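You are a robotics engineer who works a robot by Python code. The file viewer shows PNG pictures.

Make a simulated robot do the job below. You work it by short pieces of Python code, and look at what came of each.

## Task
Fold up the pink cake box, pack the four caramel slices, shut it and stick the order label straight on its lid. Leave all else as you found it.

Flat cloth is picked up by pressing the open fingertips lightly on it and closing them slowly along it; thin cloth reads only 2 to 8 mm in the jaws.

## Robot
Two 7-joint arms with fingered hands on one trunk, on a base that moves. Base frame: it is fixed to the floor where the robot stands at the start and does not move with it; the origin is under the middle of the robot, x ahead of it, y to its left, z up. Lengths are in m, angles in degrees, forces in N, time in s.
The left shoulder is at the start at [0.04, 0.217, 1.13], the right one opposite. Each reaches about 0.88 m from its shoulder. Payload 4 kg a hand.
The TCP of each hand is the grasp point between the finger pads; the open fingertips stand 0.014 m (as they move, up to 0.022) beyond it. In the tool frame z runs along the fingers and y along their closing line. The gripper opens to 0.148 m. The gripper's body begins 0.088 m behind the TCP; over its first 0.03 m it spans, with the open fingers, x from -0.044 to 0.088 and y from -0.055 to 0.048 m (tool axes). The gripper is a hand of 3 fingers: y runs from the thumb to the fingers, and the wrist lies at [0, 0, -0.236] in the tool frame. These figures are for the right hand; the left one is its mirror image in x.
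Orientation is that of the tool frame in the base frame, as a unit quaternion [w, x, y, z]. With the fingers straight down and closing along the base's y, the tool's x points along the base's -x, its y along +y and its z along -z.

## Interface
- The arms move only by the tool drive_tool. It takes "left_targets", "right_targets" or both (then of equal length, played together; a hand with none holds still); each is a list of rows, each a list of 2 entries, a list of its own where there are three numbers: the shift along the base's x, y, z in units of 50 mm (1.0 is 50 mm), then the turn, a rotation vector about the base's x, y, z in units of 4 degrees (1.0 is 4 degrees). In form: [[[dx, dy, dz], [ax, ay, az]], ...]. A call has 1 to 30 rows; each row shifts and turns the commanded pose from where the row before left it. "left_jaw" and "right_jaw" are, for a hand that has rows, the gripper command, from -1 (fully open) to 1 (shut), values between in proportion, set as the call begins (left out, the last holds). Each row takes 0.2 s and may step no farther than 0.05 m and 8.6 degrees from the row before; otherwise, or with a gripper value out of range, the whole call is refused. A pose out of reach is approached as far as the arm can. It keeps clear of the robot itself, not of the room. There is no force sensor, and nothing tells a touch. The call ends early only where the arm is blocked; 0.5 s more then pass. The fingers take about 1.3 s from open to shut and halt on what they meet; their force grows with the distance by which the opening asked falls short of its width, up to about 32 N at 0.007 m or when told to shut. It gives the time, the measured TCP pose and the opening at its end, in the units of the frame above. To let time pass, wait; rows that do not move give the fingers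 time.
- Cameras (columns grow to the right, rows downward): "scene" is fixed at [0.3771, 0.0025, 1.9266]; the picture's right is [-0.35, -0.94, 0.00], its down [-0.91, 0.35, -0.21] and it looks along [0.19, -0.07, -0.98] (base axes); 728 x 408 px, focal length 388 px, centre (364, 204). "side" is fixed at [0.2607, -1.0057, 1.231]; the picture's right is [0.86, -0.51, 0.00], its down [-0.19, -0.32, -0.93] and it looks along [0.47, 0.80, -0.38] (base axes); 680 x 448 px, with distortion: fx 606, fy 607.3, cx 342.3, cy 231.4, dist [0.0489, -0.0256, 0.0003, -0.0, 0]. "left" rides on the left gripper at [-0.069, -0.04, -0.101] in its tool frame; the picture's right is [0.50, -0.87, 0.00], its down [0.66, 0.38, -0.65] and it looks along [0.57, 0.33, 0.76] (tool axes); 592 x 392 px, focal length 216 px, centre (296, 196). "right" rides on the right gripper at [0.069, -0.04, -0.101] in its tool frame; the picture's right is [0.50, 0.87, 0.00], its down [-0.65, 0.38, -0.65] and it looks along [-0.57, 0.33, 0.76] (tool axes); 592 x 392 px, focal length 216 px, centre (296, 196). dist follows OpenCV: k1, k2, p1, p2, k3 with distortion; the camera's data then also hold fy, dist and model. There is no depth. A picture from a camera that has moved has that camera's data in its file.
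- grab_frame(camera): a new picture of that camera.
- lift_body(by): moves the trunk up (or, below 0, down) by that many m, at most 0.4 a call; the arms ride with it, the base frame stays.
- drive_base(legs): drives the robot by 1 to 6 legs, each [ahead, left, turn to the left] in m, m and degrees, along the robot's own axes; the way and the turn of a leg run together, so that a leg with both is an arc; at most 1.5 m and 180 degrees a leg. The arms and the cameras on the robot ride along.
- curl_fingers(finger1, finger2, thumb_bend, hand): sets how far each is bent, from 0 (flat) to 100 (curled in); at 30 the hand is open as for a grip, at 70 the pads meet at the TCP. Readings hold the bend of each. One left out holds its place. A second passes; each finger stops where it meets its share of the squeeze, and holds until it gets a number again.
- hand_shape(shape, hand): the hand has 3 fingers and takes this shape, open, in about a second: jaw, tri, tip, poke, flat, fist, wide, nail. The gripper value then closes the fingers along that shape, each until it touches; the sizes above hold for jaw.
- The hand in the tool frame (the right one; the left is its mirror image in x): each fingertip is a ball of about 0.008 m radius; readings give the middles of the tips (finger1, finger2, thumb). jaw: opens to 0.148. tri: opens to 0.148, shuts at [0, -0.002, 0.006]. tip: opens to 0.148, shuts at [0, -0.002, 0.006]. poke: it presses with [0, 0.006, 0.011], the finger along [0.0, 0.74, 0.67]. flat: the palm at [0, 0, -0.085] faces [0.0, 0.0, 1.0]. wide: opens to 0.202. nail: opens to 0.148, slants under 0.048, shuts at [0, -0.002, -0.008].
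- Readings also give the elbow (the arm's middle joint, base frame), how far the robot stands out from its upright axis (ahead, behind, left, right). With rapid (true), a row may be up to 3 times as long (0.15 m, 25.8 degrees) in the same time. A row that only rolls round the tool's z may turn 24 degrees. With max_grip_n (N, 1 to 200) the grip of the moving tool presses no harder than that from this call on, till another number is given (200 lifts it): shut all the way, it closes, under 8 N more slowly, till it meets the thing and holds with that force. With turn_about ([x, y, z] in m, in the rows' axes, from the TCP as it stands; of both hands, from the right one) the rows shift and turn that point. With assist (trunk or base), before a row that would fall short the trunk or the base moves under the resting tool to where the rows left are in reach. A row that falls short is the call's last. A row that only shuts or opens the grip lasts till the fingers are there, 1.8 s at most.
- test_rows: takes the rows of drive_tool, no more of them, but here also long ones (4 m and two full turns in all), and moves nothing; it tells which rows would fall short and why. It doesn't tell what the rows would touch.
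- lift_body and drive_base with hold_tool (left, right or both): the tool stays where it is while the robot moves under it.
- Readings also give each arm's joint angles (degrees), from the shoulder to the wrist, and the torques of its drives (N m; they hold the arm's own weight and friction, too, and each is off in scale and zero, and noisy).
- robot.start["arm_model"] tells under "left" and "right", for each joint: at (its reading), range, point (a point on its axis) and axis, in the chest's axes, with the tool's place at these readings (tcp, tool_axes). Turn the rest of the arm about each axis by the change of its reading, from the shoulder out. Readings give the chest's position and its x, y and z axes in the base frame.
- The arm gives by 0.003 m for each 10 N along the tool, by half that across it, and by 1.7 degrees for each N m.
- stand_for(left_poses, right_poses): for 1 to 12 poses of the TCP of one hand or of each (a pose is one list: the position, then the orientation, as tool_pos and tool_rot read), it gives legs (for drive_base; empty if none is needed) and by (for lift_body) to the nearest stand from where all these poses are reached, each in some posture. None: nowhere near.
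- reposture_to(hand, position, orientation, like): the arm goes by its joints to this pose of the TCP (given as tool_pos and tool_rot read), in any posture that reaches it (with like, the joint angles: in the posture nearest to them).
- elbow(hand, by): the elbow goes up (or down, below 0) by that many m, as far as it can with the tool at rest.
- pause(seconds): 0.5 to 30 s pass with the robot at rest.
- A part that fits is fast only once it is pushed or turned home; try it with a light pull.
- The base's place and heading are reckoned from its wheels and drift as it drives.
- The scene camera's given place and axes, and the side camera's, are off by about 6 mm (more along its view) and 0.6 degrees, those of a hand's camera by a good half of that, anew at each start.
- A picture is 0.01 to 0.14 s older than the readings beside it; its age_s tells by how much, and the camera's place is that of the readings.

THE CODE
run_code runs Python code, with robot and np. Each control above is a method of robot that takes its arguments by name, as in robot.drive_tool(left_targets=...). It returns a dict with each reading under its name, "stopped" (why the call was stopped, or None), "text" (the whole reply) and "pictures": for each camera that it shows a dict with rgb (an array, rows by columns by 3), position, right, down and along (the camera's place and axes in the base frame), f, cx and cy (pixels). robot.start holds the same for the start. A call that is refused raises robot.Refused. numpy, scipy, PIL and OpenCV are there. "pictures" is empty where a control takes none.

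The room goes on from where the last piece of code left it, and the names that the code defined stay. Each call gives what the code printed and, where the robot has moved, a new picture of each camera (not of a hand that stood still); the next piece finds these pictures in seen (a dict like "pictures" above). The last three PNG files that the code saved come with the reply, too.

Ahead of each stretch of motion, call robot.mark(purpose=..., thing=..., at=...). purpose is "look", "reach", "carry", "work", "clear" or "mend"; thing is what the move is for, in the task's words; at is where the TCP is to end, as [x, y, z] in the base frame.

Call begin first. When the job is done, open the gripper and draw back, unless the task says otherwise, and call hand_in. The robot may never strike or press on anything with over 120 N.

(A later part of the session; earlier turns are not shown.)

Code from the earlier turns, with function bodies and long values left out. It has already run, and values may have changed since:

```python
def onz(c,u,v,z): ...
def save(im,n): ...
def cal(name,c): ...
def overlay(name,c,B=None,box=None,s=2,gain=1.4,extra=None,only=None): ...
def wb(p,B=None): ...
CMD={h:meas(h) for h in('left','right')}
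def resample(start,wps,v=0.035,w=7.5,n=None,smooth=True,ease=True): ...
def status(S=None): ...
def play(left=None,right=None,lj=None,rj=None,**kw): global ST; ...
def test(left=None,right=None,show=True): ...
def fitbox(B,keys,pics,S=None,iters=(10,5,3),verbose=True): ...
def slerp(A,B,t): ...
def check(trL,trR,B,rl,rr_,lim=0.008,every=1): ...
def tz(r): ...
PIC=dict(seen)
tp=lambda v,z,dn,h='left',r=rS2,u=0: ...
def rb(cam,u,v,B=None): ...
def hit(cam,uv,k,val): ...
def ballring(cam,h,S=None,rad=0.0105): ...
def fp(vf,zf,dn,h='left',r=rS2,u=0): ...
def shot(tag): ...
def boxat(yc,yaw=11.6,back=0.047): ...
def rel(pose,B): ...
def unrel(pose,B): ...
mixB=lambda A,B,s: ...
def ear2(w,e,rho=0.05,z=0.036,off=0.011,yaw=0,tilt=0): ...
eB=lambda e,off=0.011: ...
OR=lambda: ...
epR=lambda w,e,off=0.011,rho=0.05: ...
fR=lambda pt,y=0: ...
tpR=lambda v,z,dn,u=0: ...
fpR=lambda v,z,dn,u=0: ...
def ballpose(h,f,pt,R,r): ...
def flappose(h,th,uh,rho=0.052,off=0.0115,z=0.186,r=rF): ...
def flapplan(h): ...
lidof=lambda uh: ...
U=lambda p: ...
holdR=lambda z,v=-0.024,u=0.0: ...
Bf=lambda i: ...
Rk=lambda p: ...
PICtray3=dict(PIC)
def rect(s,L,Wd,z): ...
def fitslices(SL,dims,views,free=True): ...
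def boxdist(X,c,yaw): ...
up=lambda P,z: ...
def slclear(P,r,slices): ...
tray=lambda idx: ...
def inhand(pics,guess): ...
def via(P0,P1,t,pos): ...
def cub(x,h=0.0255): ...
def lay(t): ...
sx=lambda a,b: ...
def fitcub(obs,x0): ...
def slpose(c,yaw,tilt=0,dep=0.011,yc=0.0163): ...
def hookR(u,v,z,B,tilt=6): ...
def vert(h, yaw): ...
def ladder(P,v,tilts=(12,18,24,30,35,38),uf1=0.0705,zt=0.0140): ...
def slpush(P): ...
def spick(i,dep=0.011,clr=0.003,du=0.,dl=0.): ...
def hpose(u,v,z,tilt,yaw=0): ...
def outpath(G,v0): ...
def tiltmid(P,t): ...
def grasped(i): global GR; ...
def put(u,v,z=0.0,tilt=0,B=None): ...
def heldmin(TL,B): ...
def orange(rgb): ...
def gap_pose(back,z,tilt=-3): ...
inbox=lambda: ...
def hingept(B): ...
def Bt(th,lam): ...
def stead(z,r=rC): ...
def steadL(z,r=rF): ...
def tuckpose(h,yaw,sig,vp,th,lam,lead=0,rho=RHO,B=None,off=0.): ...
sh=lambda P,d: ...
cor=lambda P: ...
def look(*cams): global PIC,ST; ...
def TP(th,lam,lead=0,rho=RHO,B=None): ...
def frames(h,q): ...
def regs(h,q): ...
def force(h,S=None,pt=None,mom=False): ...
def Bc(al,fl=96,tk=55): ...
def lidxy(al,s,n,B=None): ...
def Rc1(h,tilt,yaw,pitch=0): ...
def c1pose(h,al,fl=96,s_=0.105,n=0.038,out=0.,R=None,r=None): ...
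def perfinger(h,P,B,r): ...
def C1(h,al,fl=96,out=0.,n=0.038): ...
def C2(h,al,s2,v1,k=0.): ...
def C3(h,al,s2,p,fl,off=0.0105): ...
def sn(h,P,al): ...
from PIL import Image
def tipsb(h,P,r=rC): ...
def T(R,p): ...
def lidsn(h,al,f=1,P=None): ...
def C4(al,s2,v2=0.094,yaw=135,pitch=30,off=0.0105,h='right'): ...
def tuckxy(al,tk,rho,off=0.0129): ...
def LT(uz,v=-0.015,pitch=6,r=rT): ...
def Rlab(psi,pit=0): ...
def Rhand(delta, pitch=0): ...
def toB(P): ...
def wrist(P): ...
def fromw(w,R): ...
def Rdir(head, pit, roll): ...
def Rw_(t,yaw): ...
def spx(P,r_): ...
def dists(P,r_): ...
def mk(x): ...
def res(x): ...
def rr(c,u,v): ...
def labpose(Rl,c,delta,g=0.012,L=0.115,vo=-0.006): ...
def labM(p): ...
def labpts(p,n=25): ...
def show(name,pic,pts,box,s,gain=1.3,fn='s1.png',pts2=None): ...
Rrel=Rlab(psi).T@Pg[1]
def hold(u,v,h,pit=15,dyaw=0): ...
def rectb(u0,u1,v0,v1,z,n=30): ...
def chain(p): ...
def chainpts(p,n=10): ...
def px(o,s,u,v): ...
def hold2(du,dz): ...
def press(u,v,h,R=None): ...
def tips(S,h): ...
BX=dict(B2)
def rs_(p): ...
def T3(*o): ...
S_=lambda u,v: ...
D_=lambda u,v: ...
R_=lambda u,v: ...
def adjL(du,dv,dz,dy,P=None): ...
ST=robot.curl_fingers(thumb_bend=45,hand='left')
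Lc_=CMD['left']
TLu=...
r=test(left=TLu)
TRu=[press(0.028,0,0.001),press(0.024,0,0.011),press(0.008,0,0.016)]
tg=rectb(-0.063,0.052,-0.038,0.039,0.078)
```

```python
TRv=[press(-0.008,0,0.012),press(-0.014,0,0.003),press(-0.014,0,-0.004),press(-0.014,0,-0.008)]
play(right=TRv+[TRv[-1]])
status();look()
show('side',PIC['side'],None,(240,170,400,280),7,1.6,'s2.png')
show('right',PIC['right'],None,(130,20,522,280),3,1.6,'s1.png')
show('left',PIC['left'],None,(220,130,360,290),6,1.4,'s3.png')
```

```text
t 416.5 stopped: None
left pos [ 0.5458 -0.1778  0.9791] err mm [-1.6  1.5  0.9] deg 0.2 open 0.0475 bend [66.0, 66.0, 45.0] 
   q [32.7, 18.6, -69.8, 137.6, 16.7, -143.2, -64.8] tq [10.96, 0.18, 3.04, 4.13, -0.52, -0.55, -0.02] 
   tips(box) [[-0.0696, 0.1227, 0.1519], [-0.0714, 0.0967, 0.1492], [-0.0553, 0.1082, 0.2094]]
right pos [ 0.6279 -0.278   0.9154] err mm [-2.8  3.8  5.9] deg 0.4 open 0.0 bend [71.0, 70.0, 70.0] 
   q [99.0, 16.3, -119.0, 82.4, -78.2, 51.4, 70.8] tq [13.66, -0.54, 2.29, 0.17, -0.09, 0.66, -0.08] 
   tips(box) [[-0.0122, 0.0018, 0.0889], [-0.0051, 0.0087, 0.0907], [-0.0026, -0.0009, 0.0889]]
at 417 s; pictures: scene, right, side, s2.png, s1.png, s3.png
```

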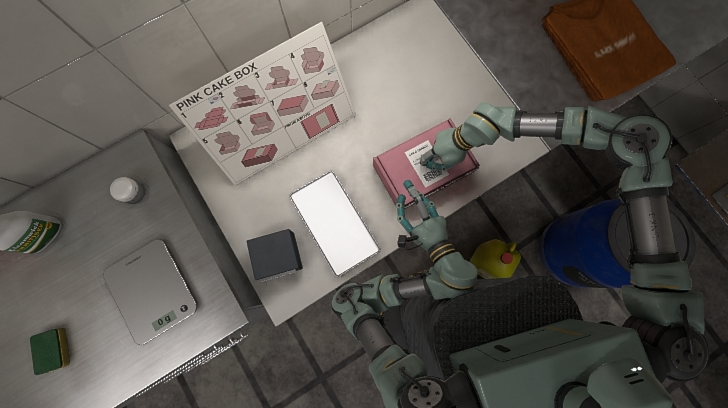

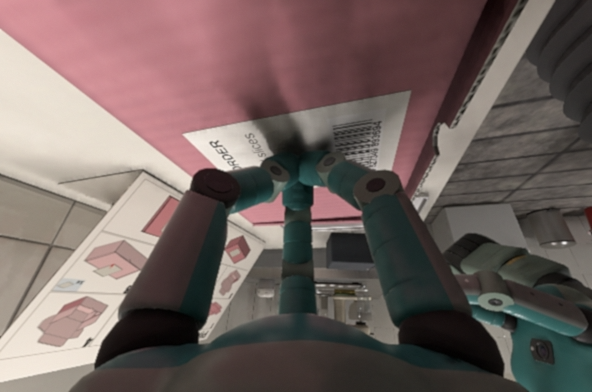

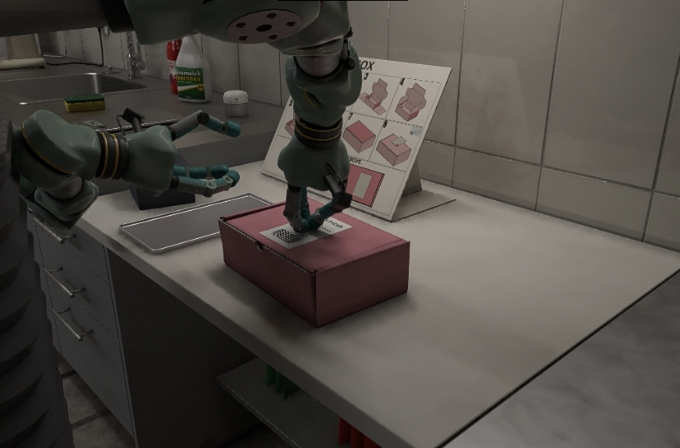

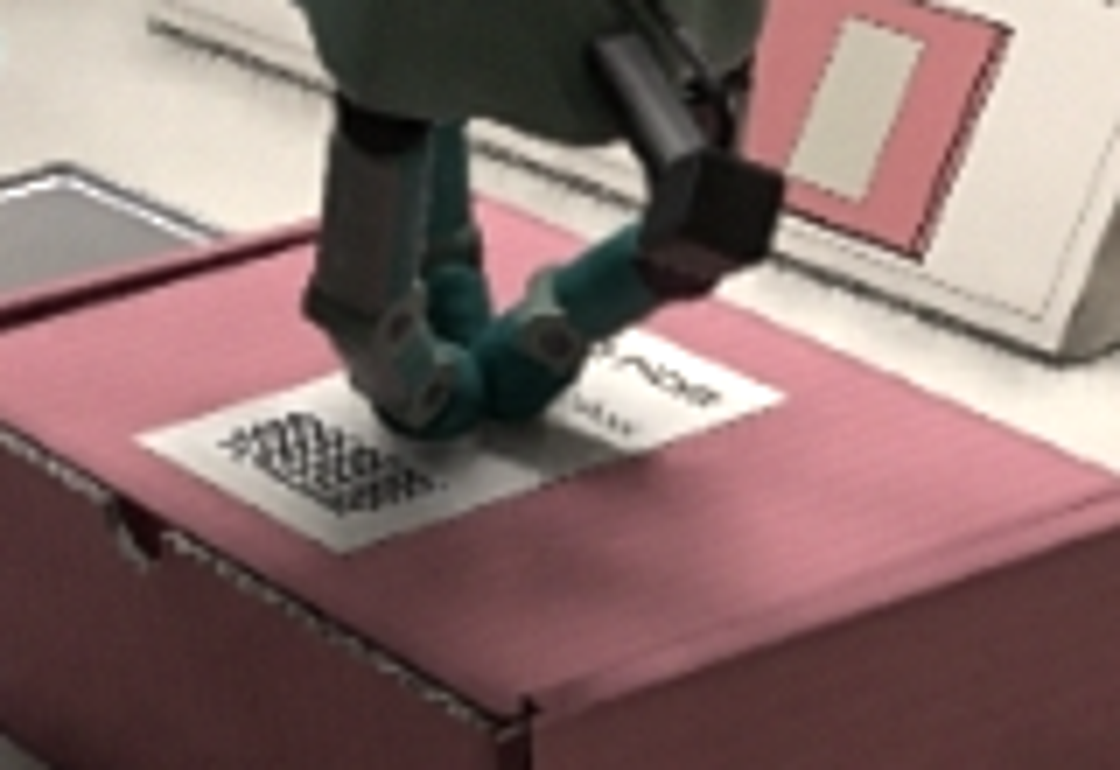

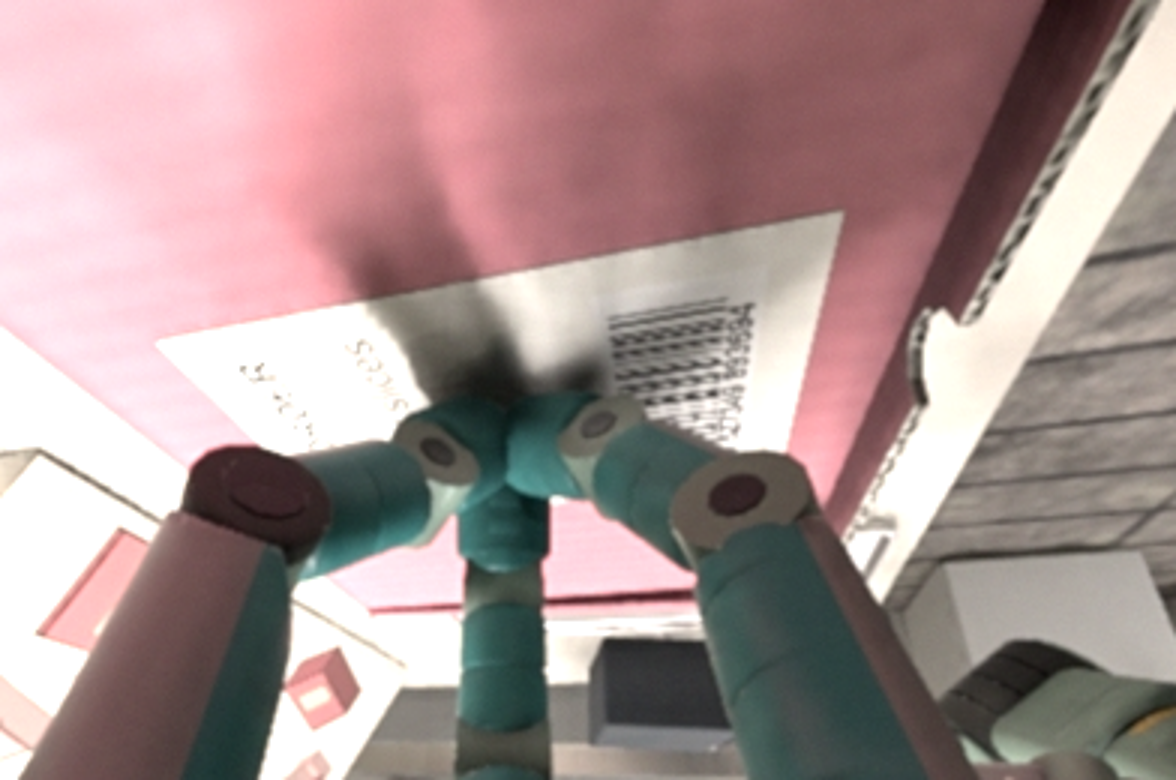

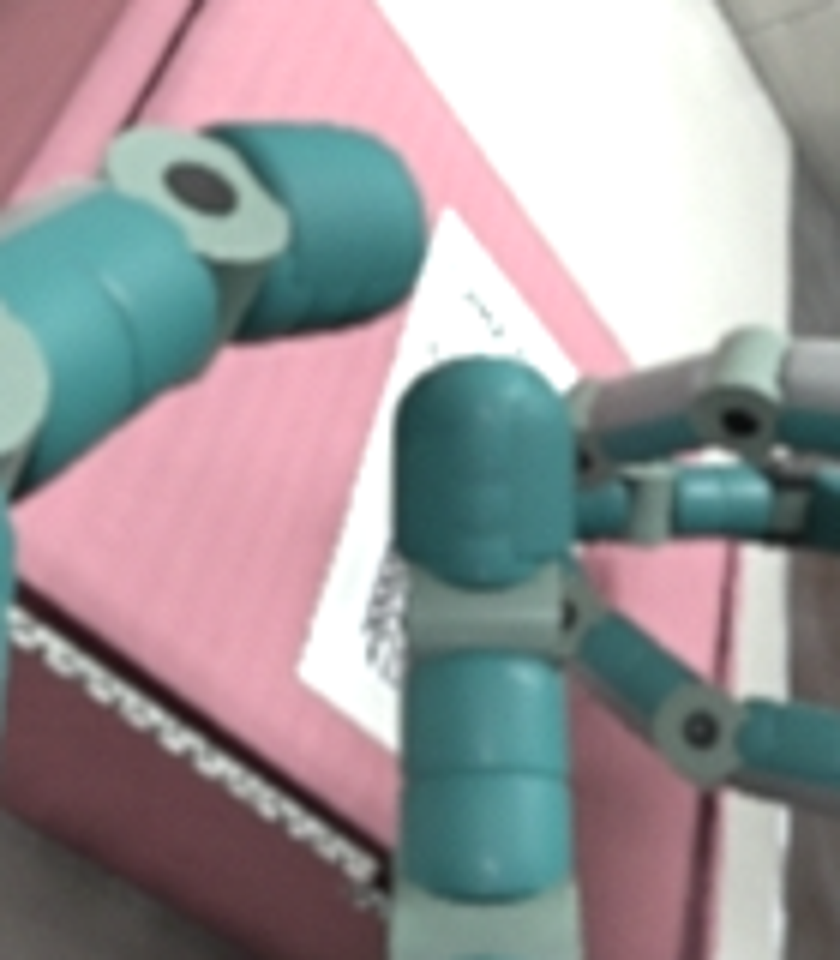

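```python
spots=[(-0.052,-0.022),(-0.052,0.024),(0.025,0.024),(0.025,-0.022)]
prev=(-0.014,0);TRw=[]
for u,v in spots:
    dl=-0.002 if u<0 else 0
    m=lambda t,h:press(prev[0]+t*(u-prev[0]),prev[1]+t*(v-prev[1]),h)
    TRw+=[m(0,0.004),m(0.25,0.013),m(0.75,0.014),m(1,0.005),m(1,-0.005+dl),m(1,-0.0065+dl)];prev=(u,v)
TRw+=[press(0.025,-0.022,0.005),press(0.022,-0.032,0.028),press(0.012,-0.058,0.055)]
Lc_=CMD['left'];Lr=fromw([0.335,0.03,0.99],Rlab(-3,6)@Rrel)
TLw=resample(Lc_,[fromw([0.352,-0.08,1.005],slerp(Lc_[1],Lr[1],0.5)),Lr],v=0.03)
print(len(TLw),len(TRw),Lr[0]);r=test(left=TLw,right=TRw)
check(TLw,TRw,None,[0.0155,0.0155,0.055],0.008,0.012)
print([(dists(P,0.055)*1000).round(0).tolist() for P in TLw[::3]])
```

```text
9 27 [0.5697 0.0301 0.9654]
every row is in reach
left fingertips at the last pose, as now bent (base frame): [[0.573, 0.045, 0.959], [0.573, 0.018, 0.958], [0.579, 0.032, 1.019]]
right fingertips at the last pose, as now bent (base frame): [[0.657, -0.331, 0.965], [0.662, -0.323, 0.968], [0.667, -0.332, 0.965]]
N 27 ik 0.0001 0.0003 [ 41.  67. -87. 138. -12. -95. -49.] [ 102.   20. -116.   73.  -73.   64.   53.]
[[33.0, 250.0, 268.0, 100.0, 412.0, -28.0, 118.0], [28.0, 173.0, 191.0, 77.0, 339.0, -13.0, 108.0], [92.0, 96.0, 113.0, 75.0, 260.0, 21.0, 106.0]]
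at 417 s; pictures: scene, side
```

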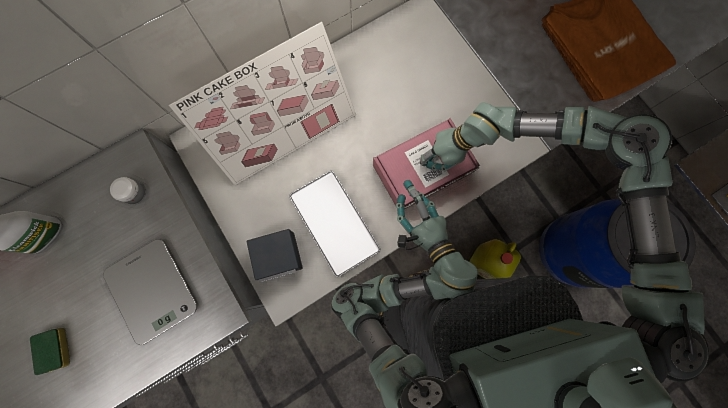

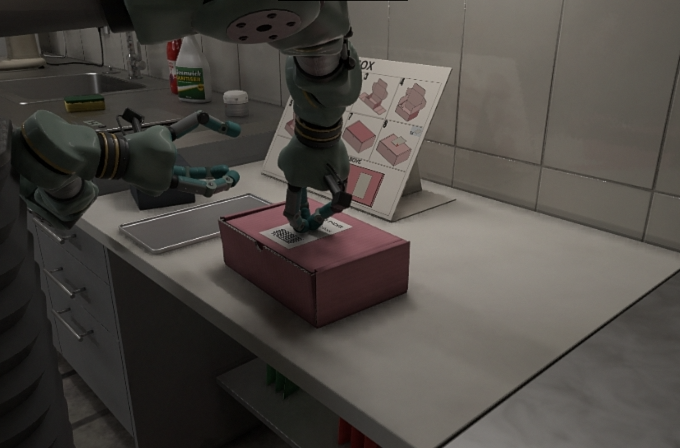

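```python
Lr=fromw([0.345,0.04,0.995],Rlab(-3,4)@Rrel)
TLw=resample(Lc_,[fromw([0.362,-0.09,1.015],slerp(Lc_[1],Lr[1],0.5)),Lr],v=0.03)
r=test(left=TLw,right=TRw,show=False);print(r['text'][:60])
check(TLw,TRw,None,[0.0155,0.0155,0.055],0.008,0.012)
robot.mark(purpose='work',thing='order label: press its corners on',at=[float(x) for x in TRw[-4][0]])
play(left=TLw,right=TRw)
status();look()
show('side',PIC['side'],None,(200,160,440,340),5,1.8,'s2.png')
show('right',PIC['right'],None,(130,0,592,260),3,1.3,'s1.png')
show('scene',PIC['scene'],None,(360,105,490,225),8,1.1,'s3.png')
```

```text
every row is in reach
left fingertips at the last pose, as n
N 27 ik 0.0001 0.0003 [ 43.  68. -87. 137. -14. -93. -49.] [ 102.   20. -116.   73.  -73.   64.   53.]
t 423.3 stopped: None
left pos [0.5801 0.0427 0.9805] err mm [-0.3  2.7  1.9] deg 0.4 open 0.0475 bend [66.0, 66.0, 45.0] 
   q [40.2, 69.3, -83.9, 137.9, -13.6, -92.9, -49.8] tq [7.73, 7.64, 4.18, 3.66, -0.88, -0.79, -0.02] 
   tips(box) [[-0.0035, 0.3359, 0.1541], [-0.0069, 0.31, 0.1517], [-0.0013, 0.3225, 0.2135]]
right pos [ 0.6616 -0.3314  0.9706] err mm [-2.8  4.3 -1.9] deg 0.3 open 0.0 bend [71.0, 70.0, 70.0] 
   q [102.7, 20.7, -116.1, 75.6, -73.8, 63.4, 55.5] tq [20.38, 0.79, 6.13, -0.82, 0.09, -0.02, -0.08] 
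   tips(box) [[0.0139, -0.0557, 0.1441], [0.0217, -0.0501, 0.1469], [0.0244, -0.0593, 0.1436]]
at 423 s; pictures: scene, right, left, side, s2.png, s1.png, s3.png
```

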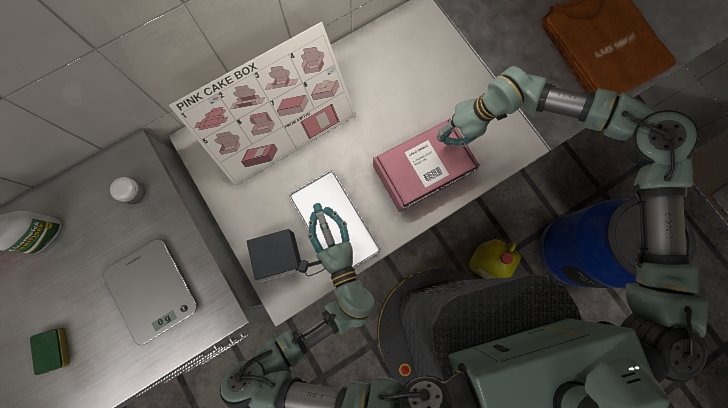

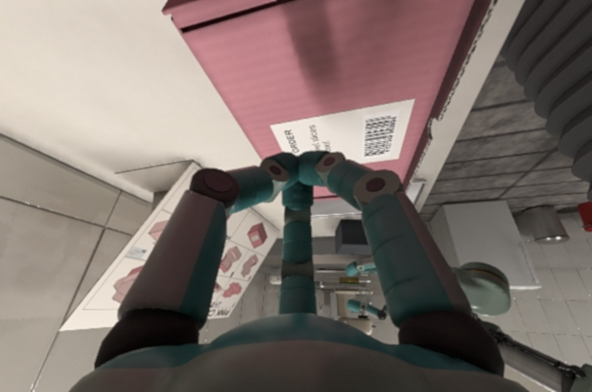

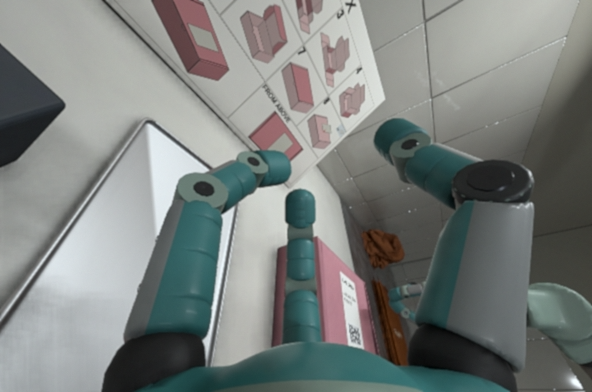

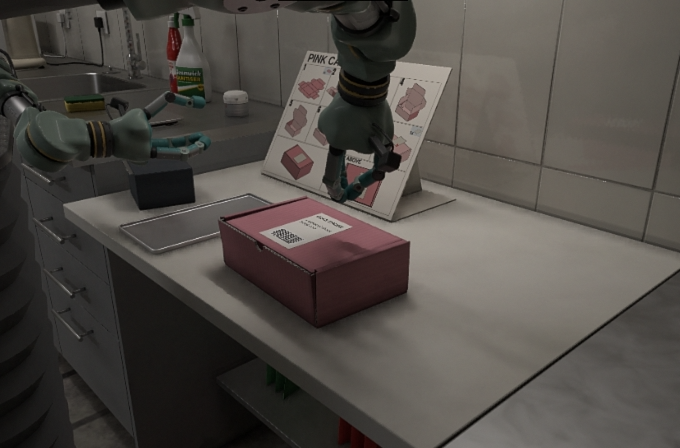

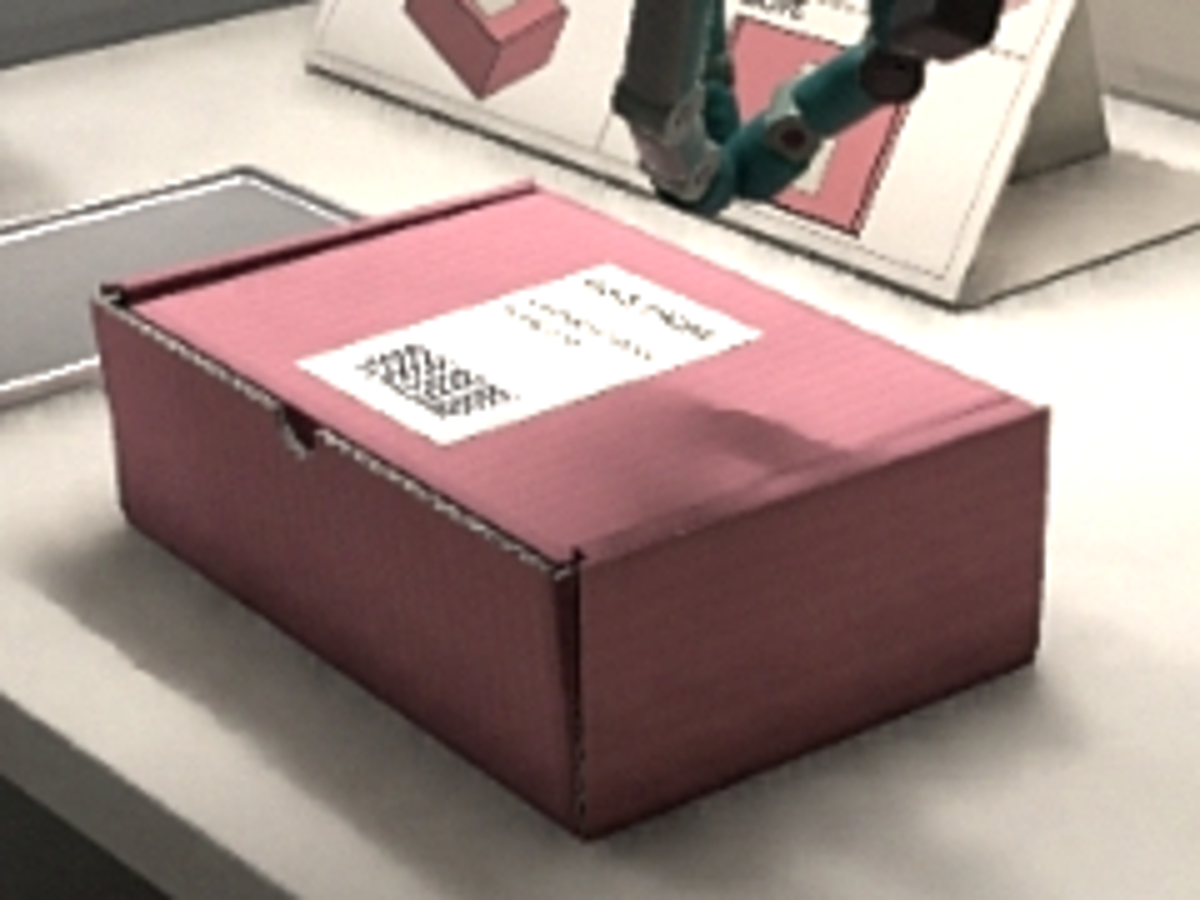

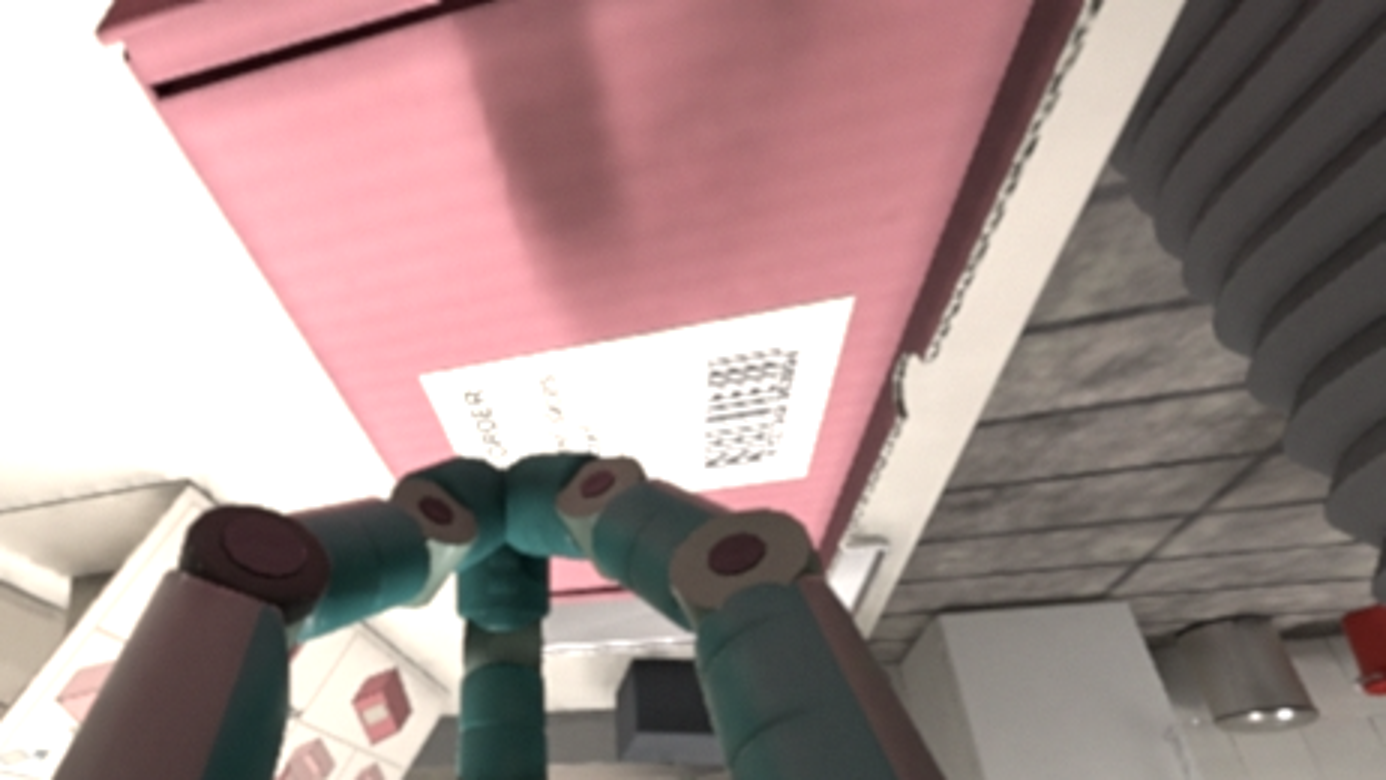

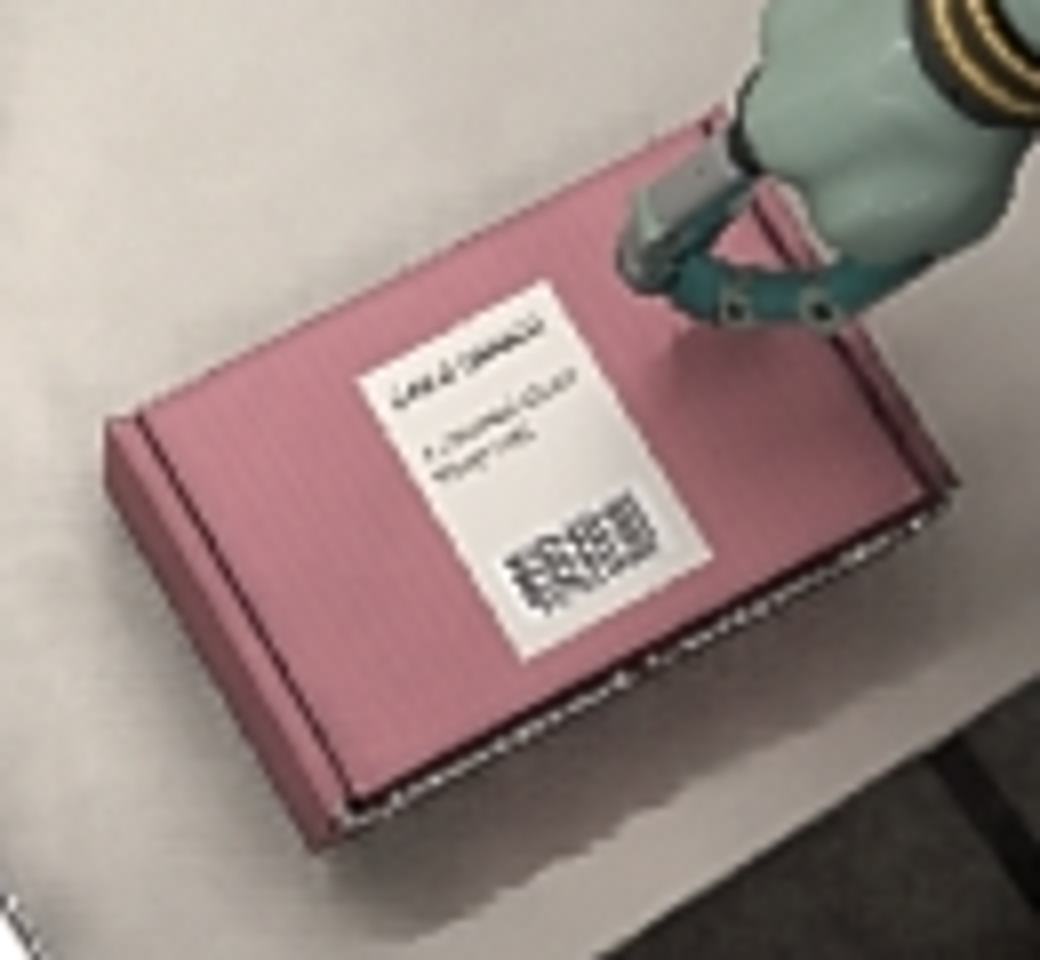

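```python
CC={k:cal(k,PIC[k]) for k in PIC};cs=CC['scene']
g=lambda uv,z:wb(onz(cs,*px((360,105),8,*uv),0.82+z))
Lq={n:g(uv,0.078) for n,uv in(('BL',(357,378)),('BR',(546,278)),('FL',(525,663)),('FR',(715,557)))}
Dq={n:g(uv,0.078) for n,uv in(('BL',(143,413)),('BR',(703,126)),('FL',(356,797)),('FR',(925,490)))}
def pose4(o):
    d=(o['BL']+o['BR']-o['FL']-o['FR'])/2;e=(o['BL']+o['FL']-o['BR']-o['FR'])/2
    return np.mean(list(o.values()),0).round(4),np.degrees(np.arctan2(d[1],d[0])).round(1),np.degrees(np.arctan2(-e[0],e[1])).round(1),np.linalg.norm(d).round(4),np.linalg.norm(e).round(4)
print('label',pose4(Lq));print('lid',pose4(Dq))
for F0 in(84,87):
    B4=fitbox(dict(BX,F=F0,lid=91,B=90),['x','y','yaw','F','B'],{k:PIC[k] for k in('scene','side','right')},ST,(3,2,2))
save(overlay('side',PIC['side'],B4,(205,180,425,335),5,2.2),'s2.png')
show('side',PIC['side'],None,(295,255,345,335),12,3.0,'s1.png')
show('side',PICtray3['side'],None,(200,220,420,400),5,2.5,'s3.png')
```

```text
label (array([-0.0067,  0.0018,  0.078 ]), np.float64(-0.0), np.float64(0.8), np.float64(0.1158), np.float64(0.0764))
lid (array([-0.0017, -0.0003,  0.078 ]), np.float64(-0.7), np.float64(0.1), np.float64(0.1528), np.float64(0.226))
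{'x': (0.634, 0.0003), 'y': (-0.2765, 0.0003), 'yaw': (8.3, 0.1), 'F': (87.5, 0.3), 'B': (91.1, 0.3)} [255, 271, 60] med 0.47
{'x': (0.634, 0.0003), 'y': (-0.2765, 0.0003), 'yaw': (8.3, 0.1), 'F': (87.5, 0.3), 'B': (91.1, 0.3)} [258, 271, 60] med 0.47
at 423 s; pictures: s2.png, s1.png, s3.png
```

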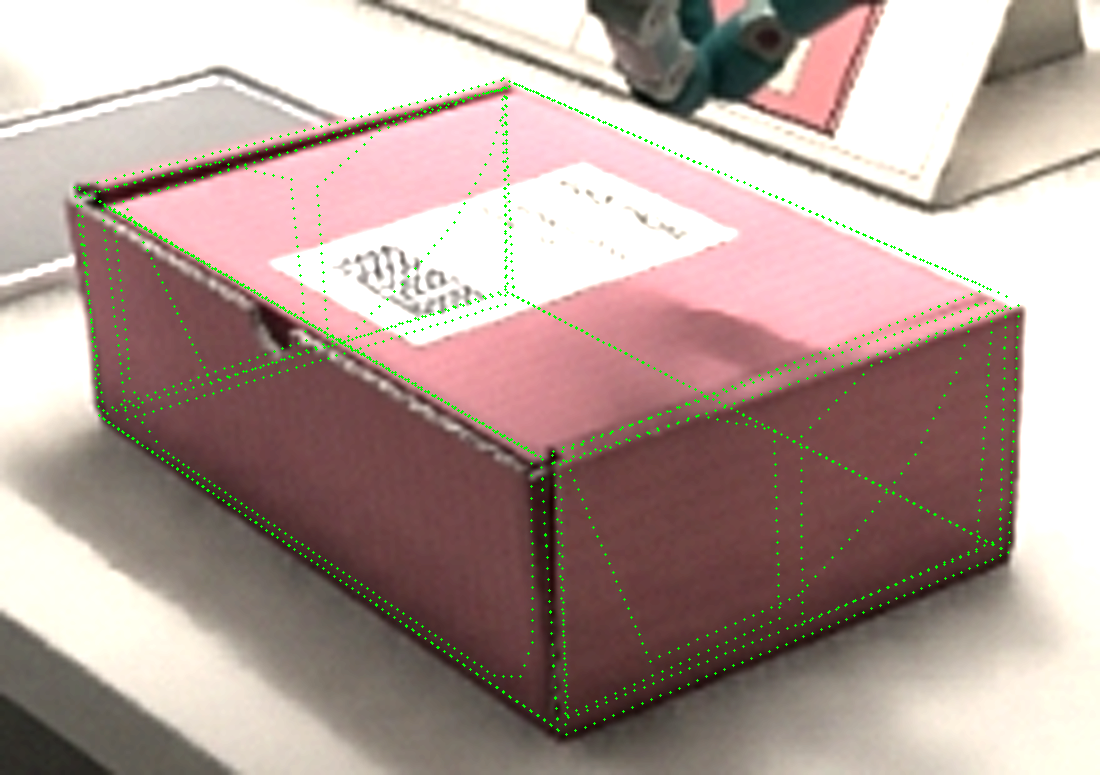

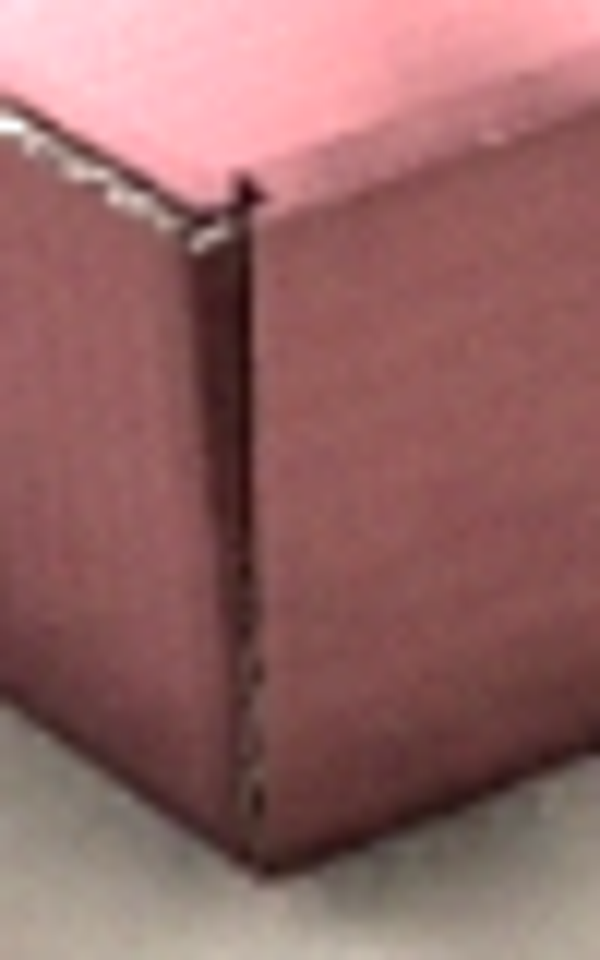

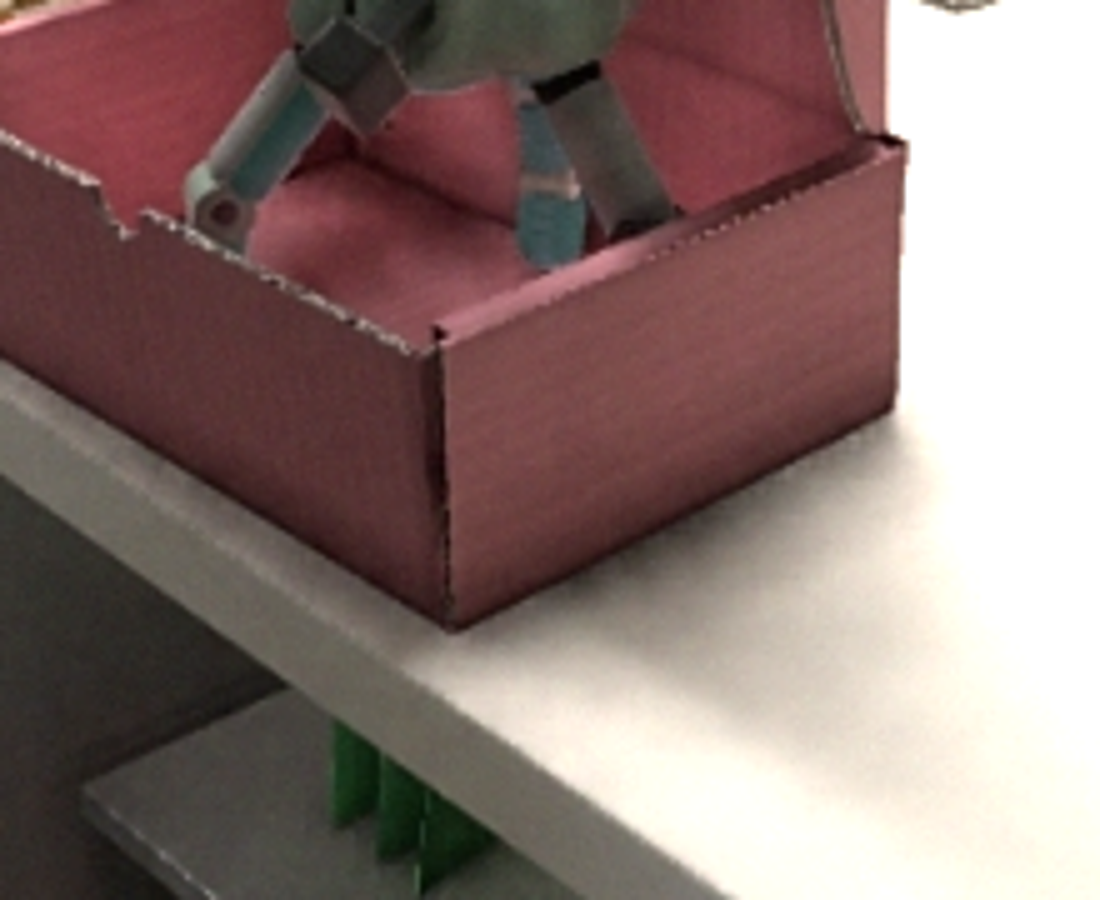

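```python
Rc_=CMD['right'];Lc_=CMD['left']
TRx=resample(Rc_,[sh(Rc_,[-0.02,-0.07,0.045]),sh(Rc_,[-0.085,-0.19,0.075])],v=0.04)
TLx=resample(Lc_,[(Lc_[0]+[-0.04,0.055,0.008],Lc_[1])],n=len(TRx))
r=test(left=TLx,right=TRx,show=False);print(r['text'][:60])
check(TLx,TRx,BX,0.082,0.082,0.015)
if 'every row' in r['text']:
    robot.mark(purpose='clear',thing='finished pink cake box',at=[float(x) for x in TRx[-1][0]])
    play(left=TLx,right=TRx,lj=-1,rj=-1,max_grip_n=200)
    status();look()
    a=robot.start['pictures']['scene']['rgb'];b=PIC['scene']['rgb']
    Image.fromarray(np.vstack([a,b])).resize((1092,1224),Image.BICUBIC).save('s1.png')
    a=robot.start['pictures']['side']['rgb'];b=PIC['side']['rgb']
    Image.fromarray(np.clip(np.vstack([a,b])*1.5,0,255).astype(np.uint8)).resize((1020,1344),Image.BICUBIC).save('s2.png')
    show('side',PIC['side'],None,(200,170,440,340),5,1.8,'s3.png')
```

```text
every row is in reach
left fingertips at the last pose, as n
N 7 ik 0.0003 0.0001 [ 37.  80. -87. 140. -23. -87. -42.] [ 114.   45. -120.   81.  -74.   80.   32.]
t 426.1 stopped: None
left pos [0.538  0.0972 0.9882] err mm [-2.4  2.2  1.6] deg 0.4 open 0.1463 bend [30.0, 30.0, 31.0] 
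   q [35.4, 81.7, -85.7, 140.7, -23.1, -87.8, -41.7] tq [5.86, 11.14, 4.23, 3.56, -0.82, -0.63, 0.09] 
   tips(box) [[-0.0325, 0.4539, 0.1275], [-0.0519, 0.3127, 0.126], [-0.035, 0.3818, 0.251]]
right pos [ 0.6042 -0.5329  1.0475] err mm [-1.7  2.6  0. ] deg 0.3 open 0.1476 bend [30.0, 30.0, 30.0] 
   q [115.2, 45.8, -120.9, 83.6, -73.8, 79.0, 33.8] tq [16.47, -3.05, 6.71, -0.95, 0.14, -0.06, -0.1] 
   tips(box) [[-0.1412, -0.2675, 0.2029], [-0.0473, -0.1744, 0.2542], [-0.0037, -0.301, 0.2091]]
at 426 s; pictures: scene, right, left, side, s1.png, s2.png, s3.png
```

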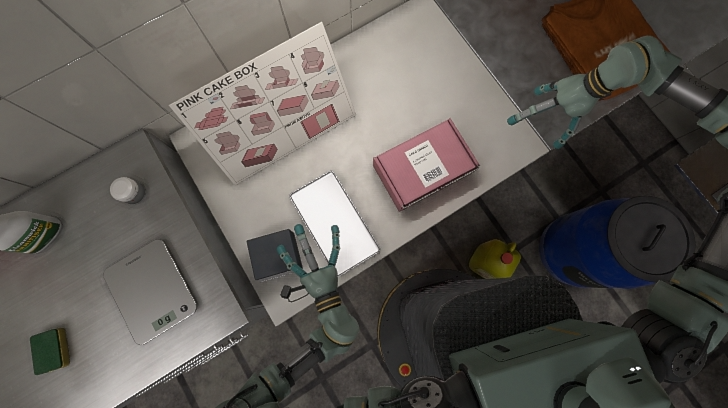

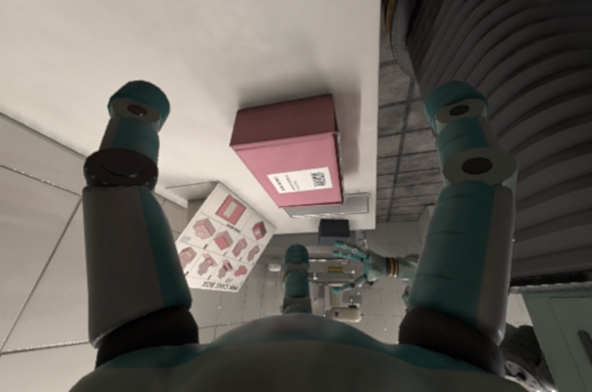

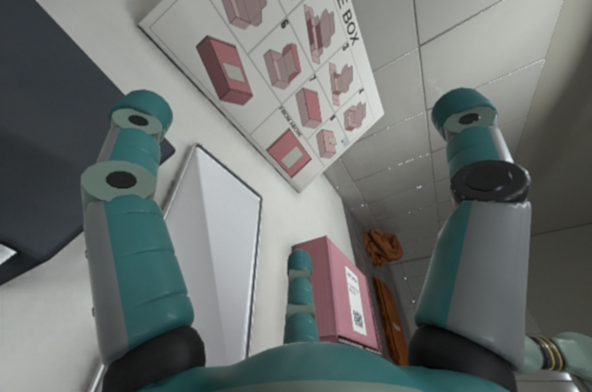

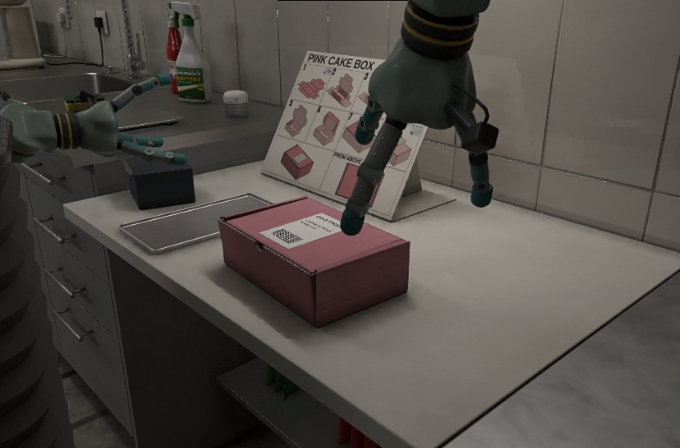

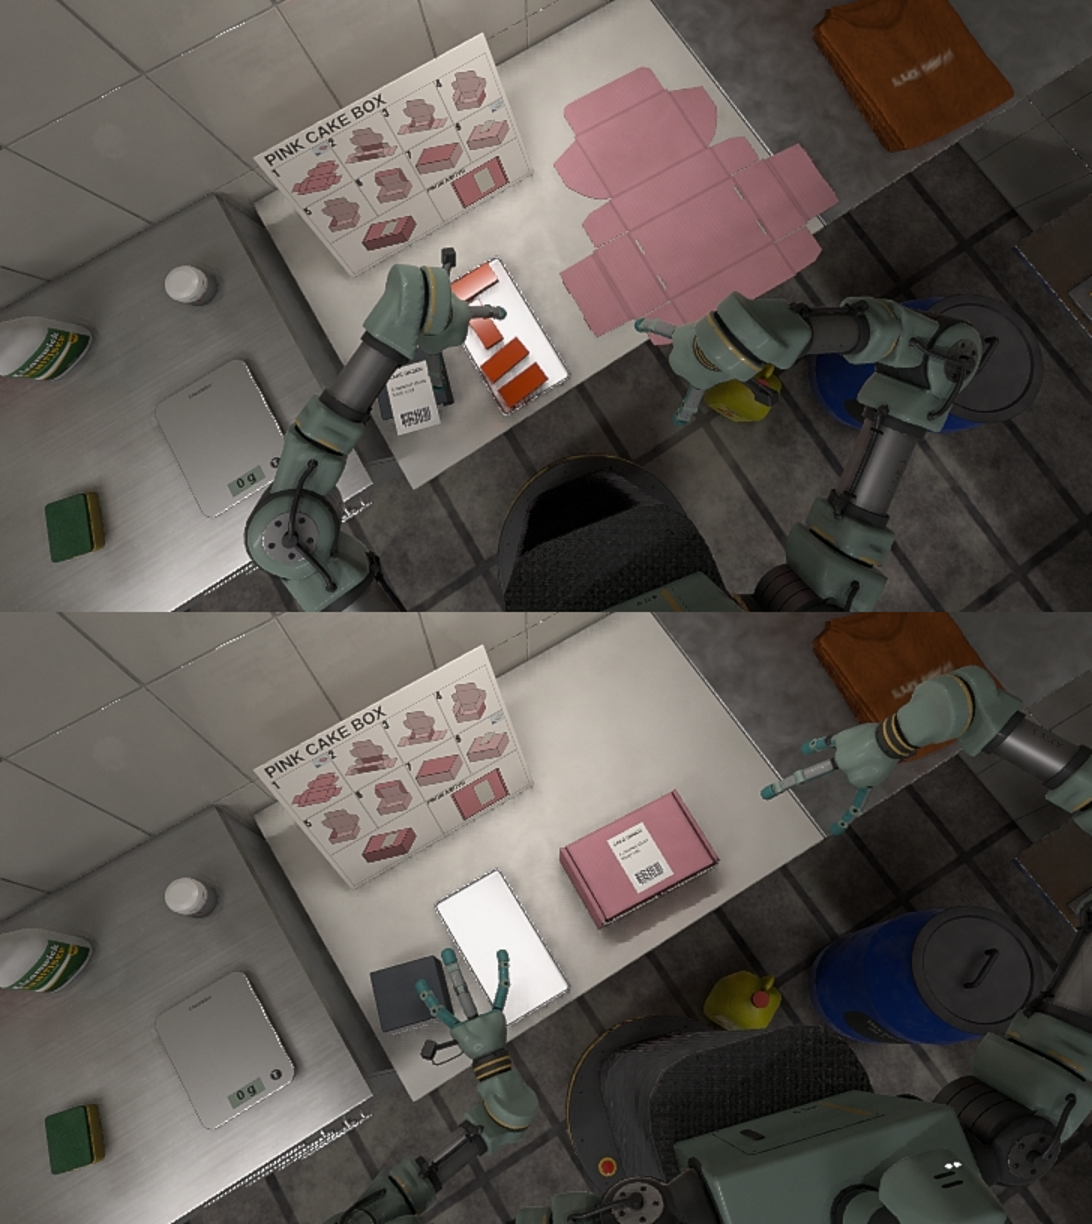

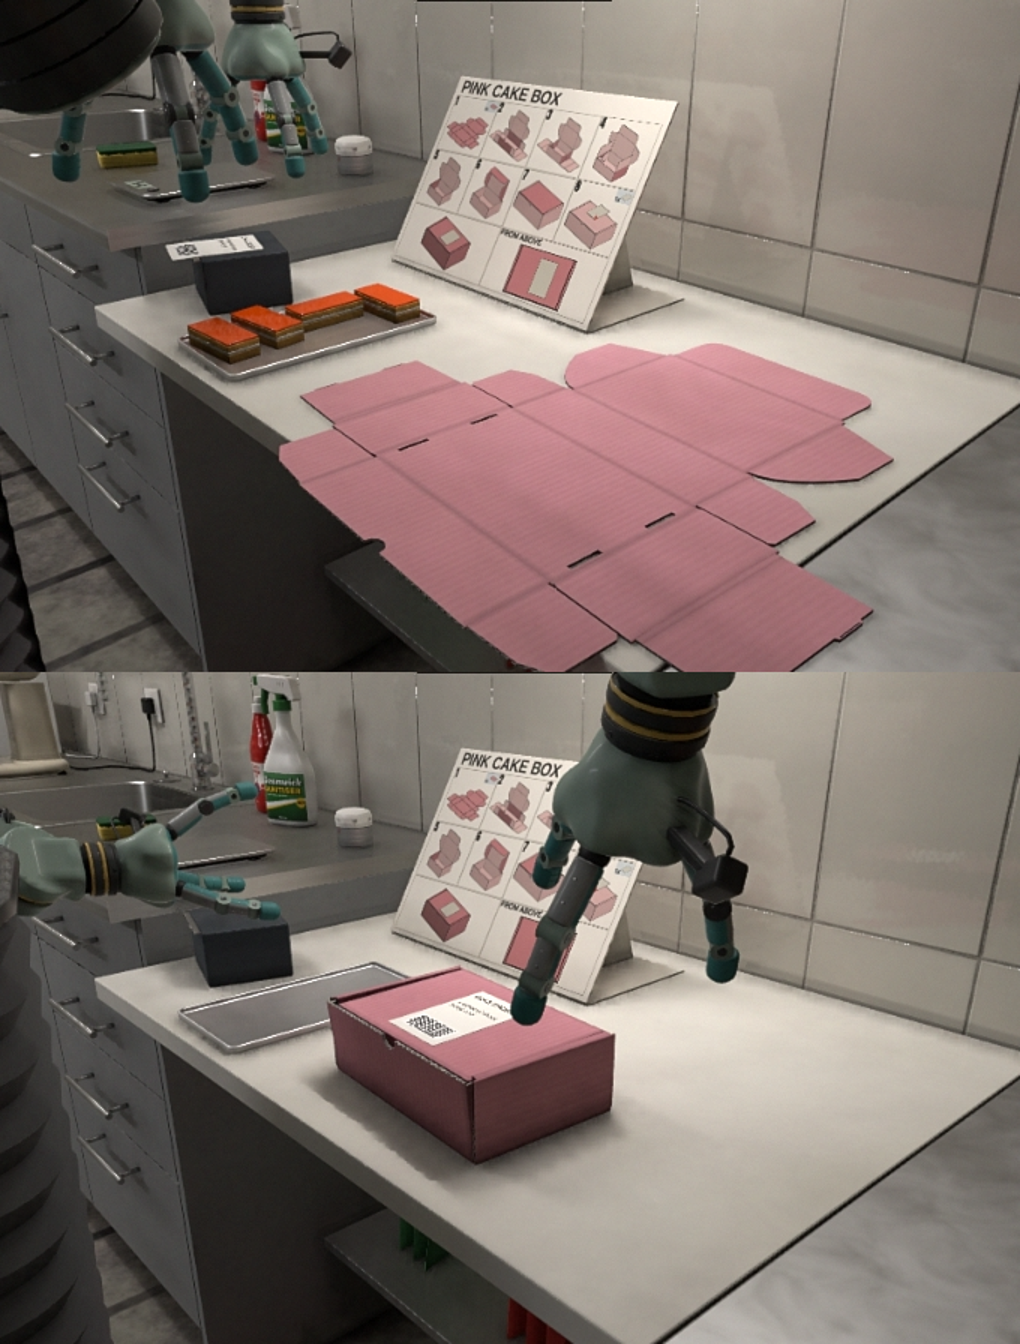

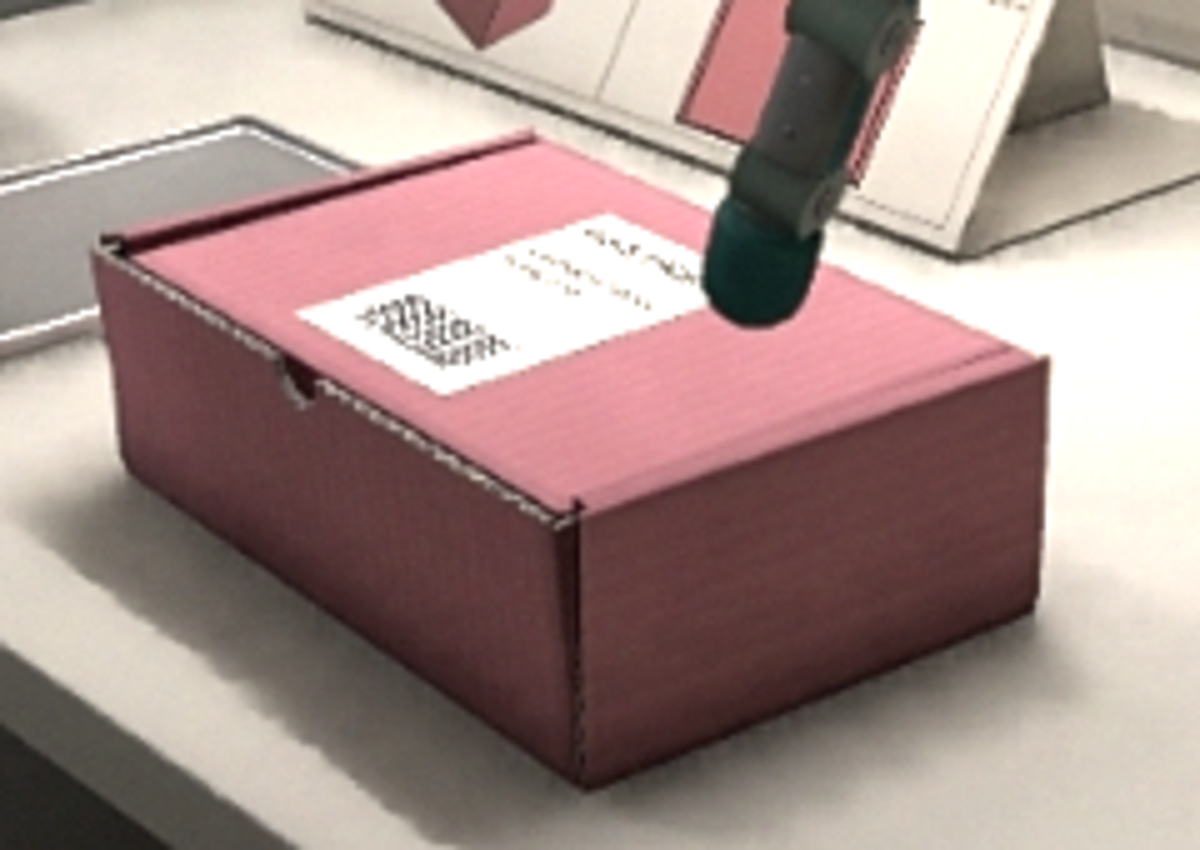

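Request:
hand_in()

```text
Handed in.
```

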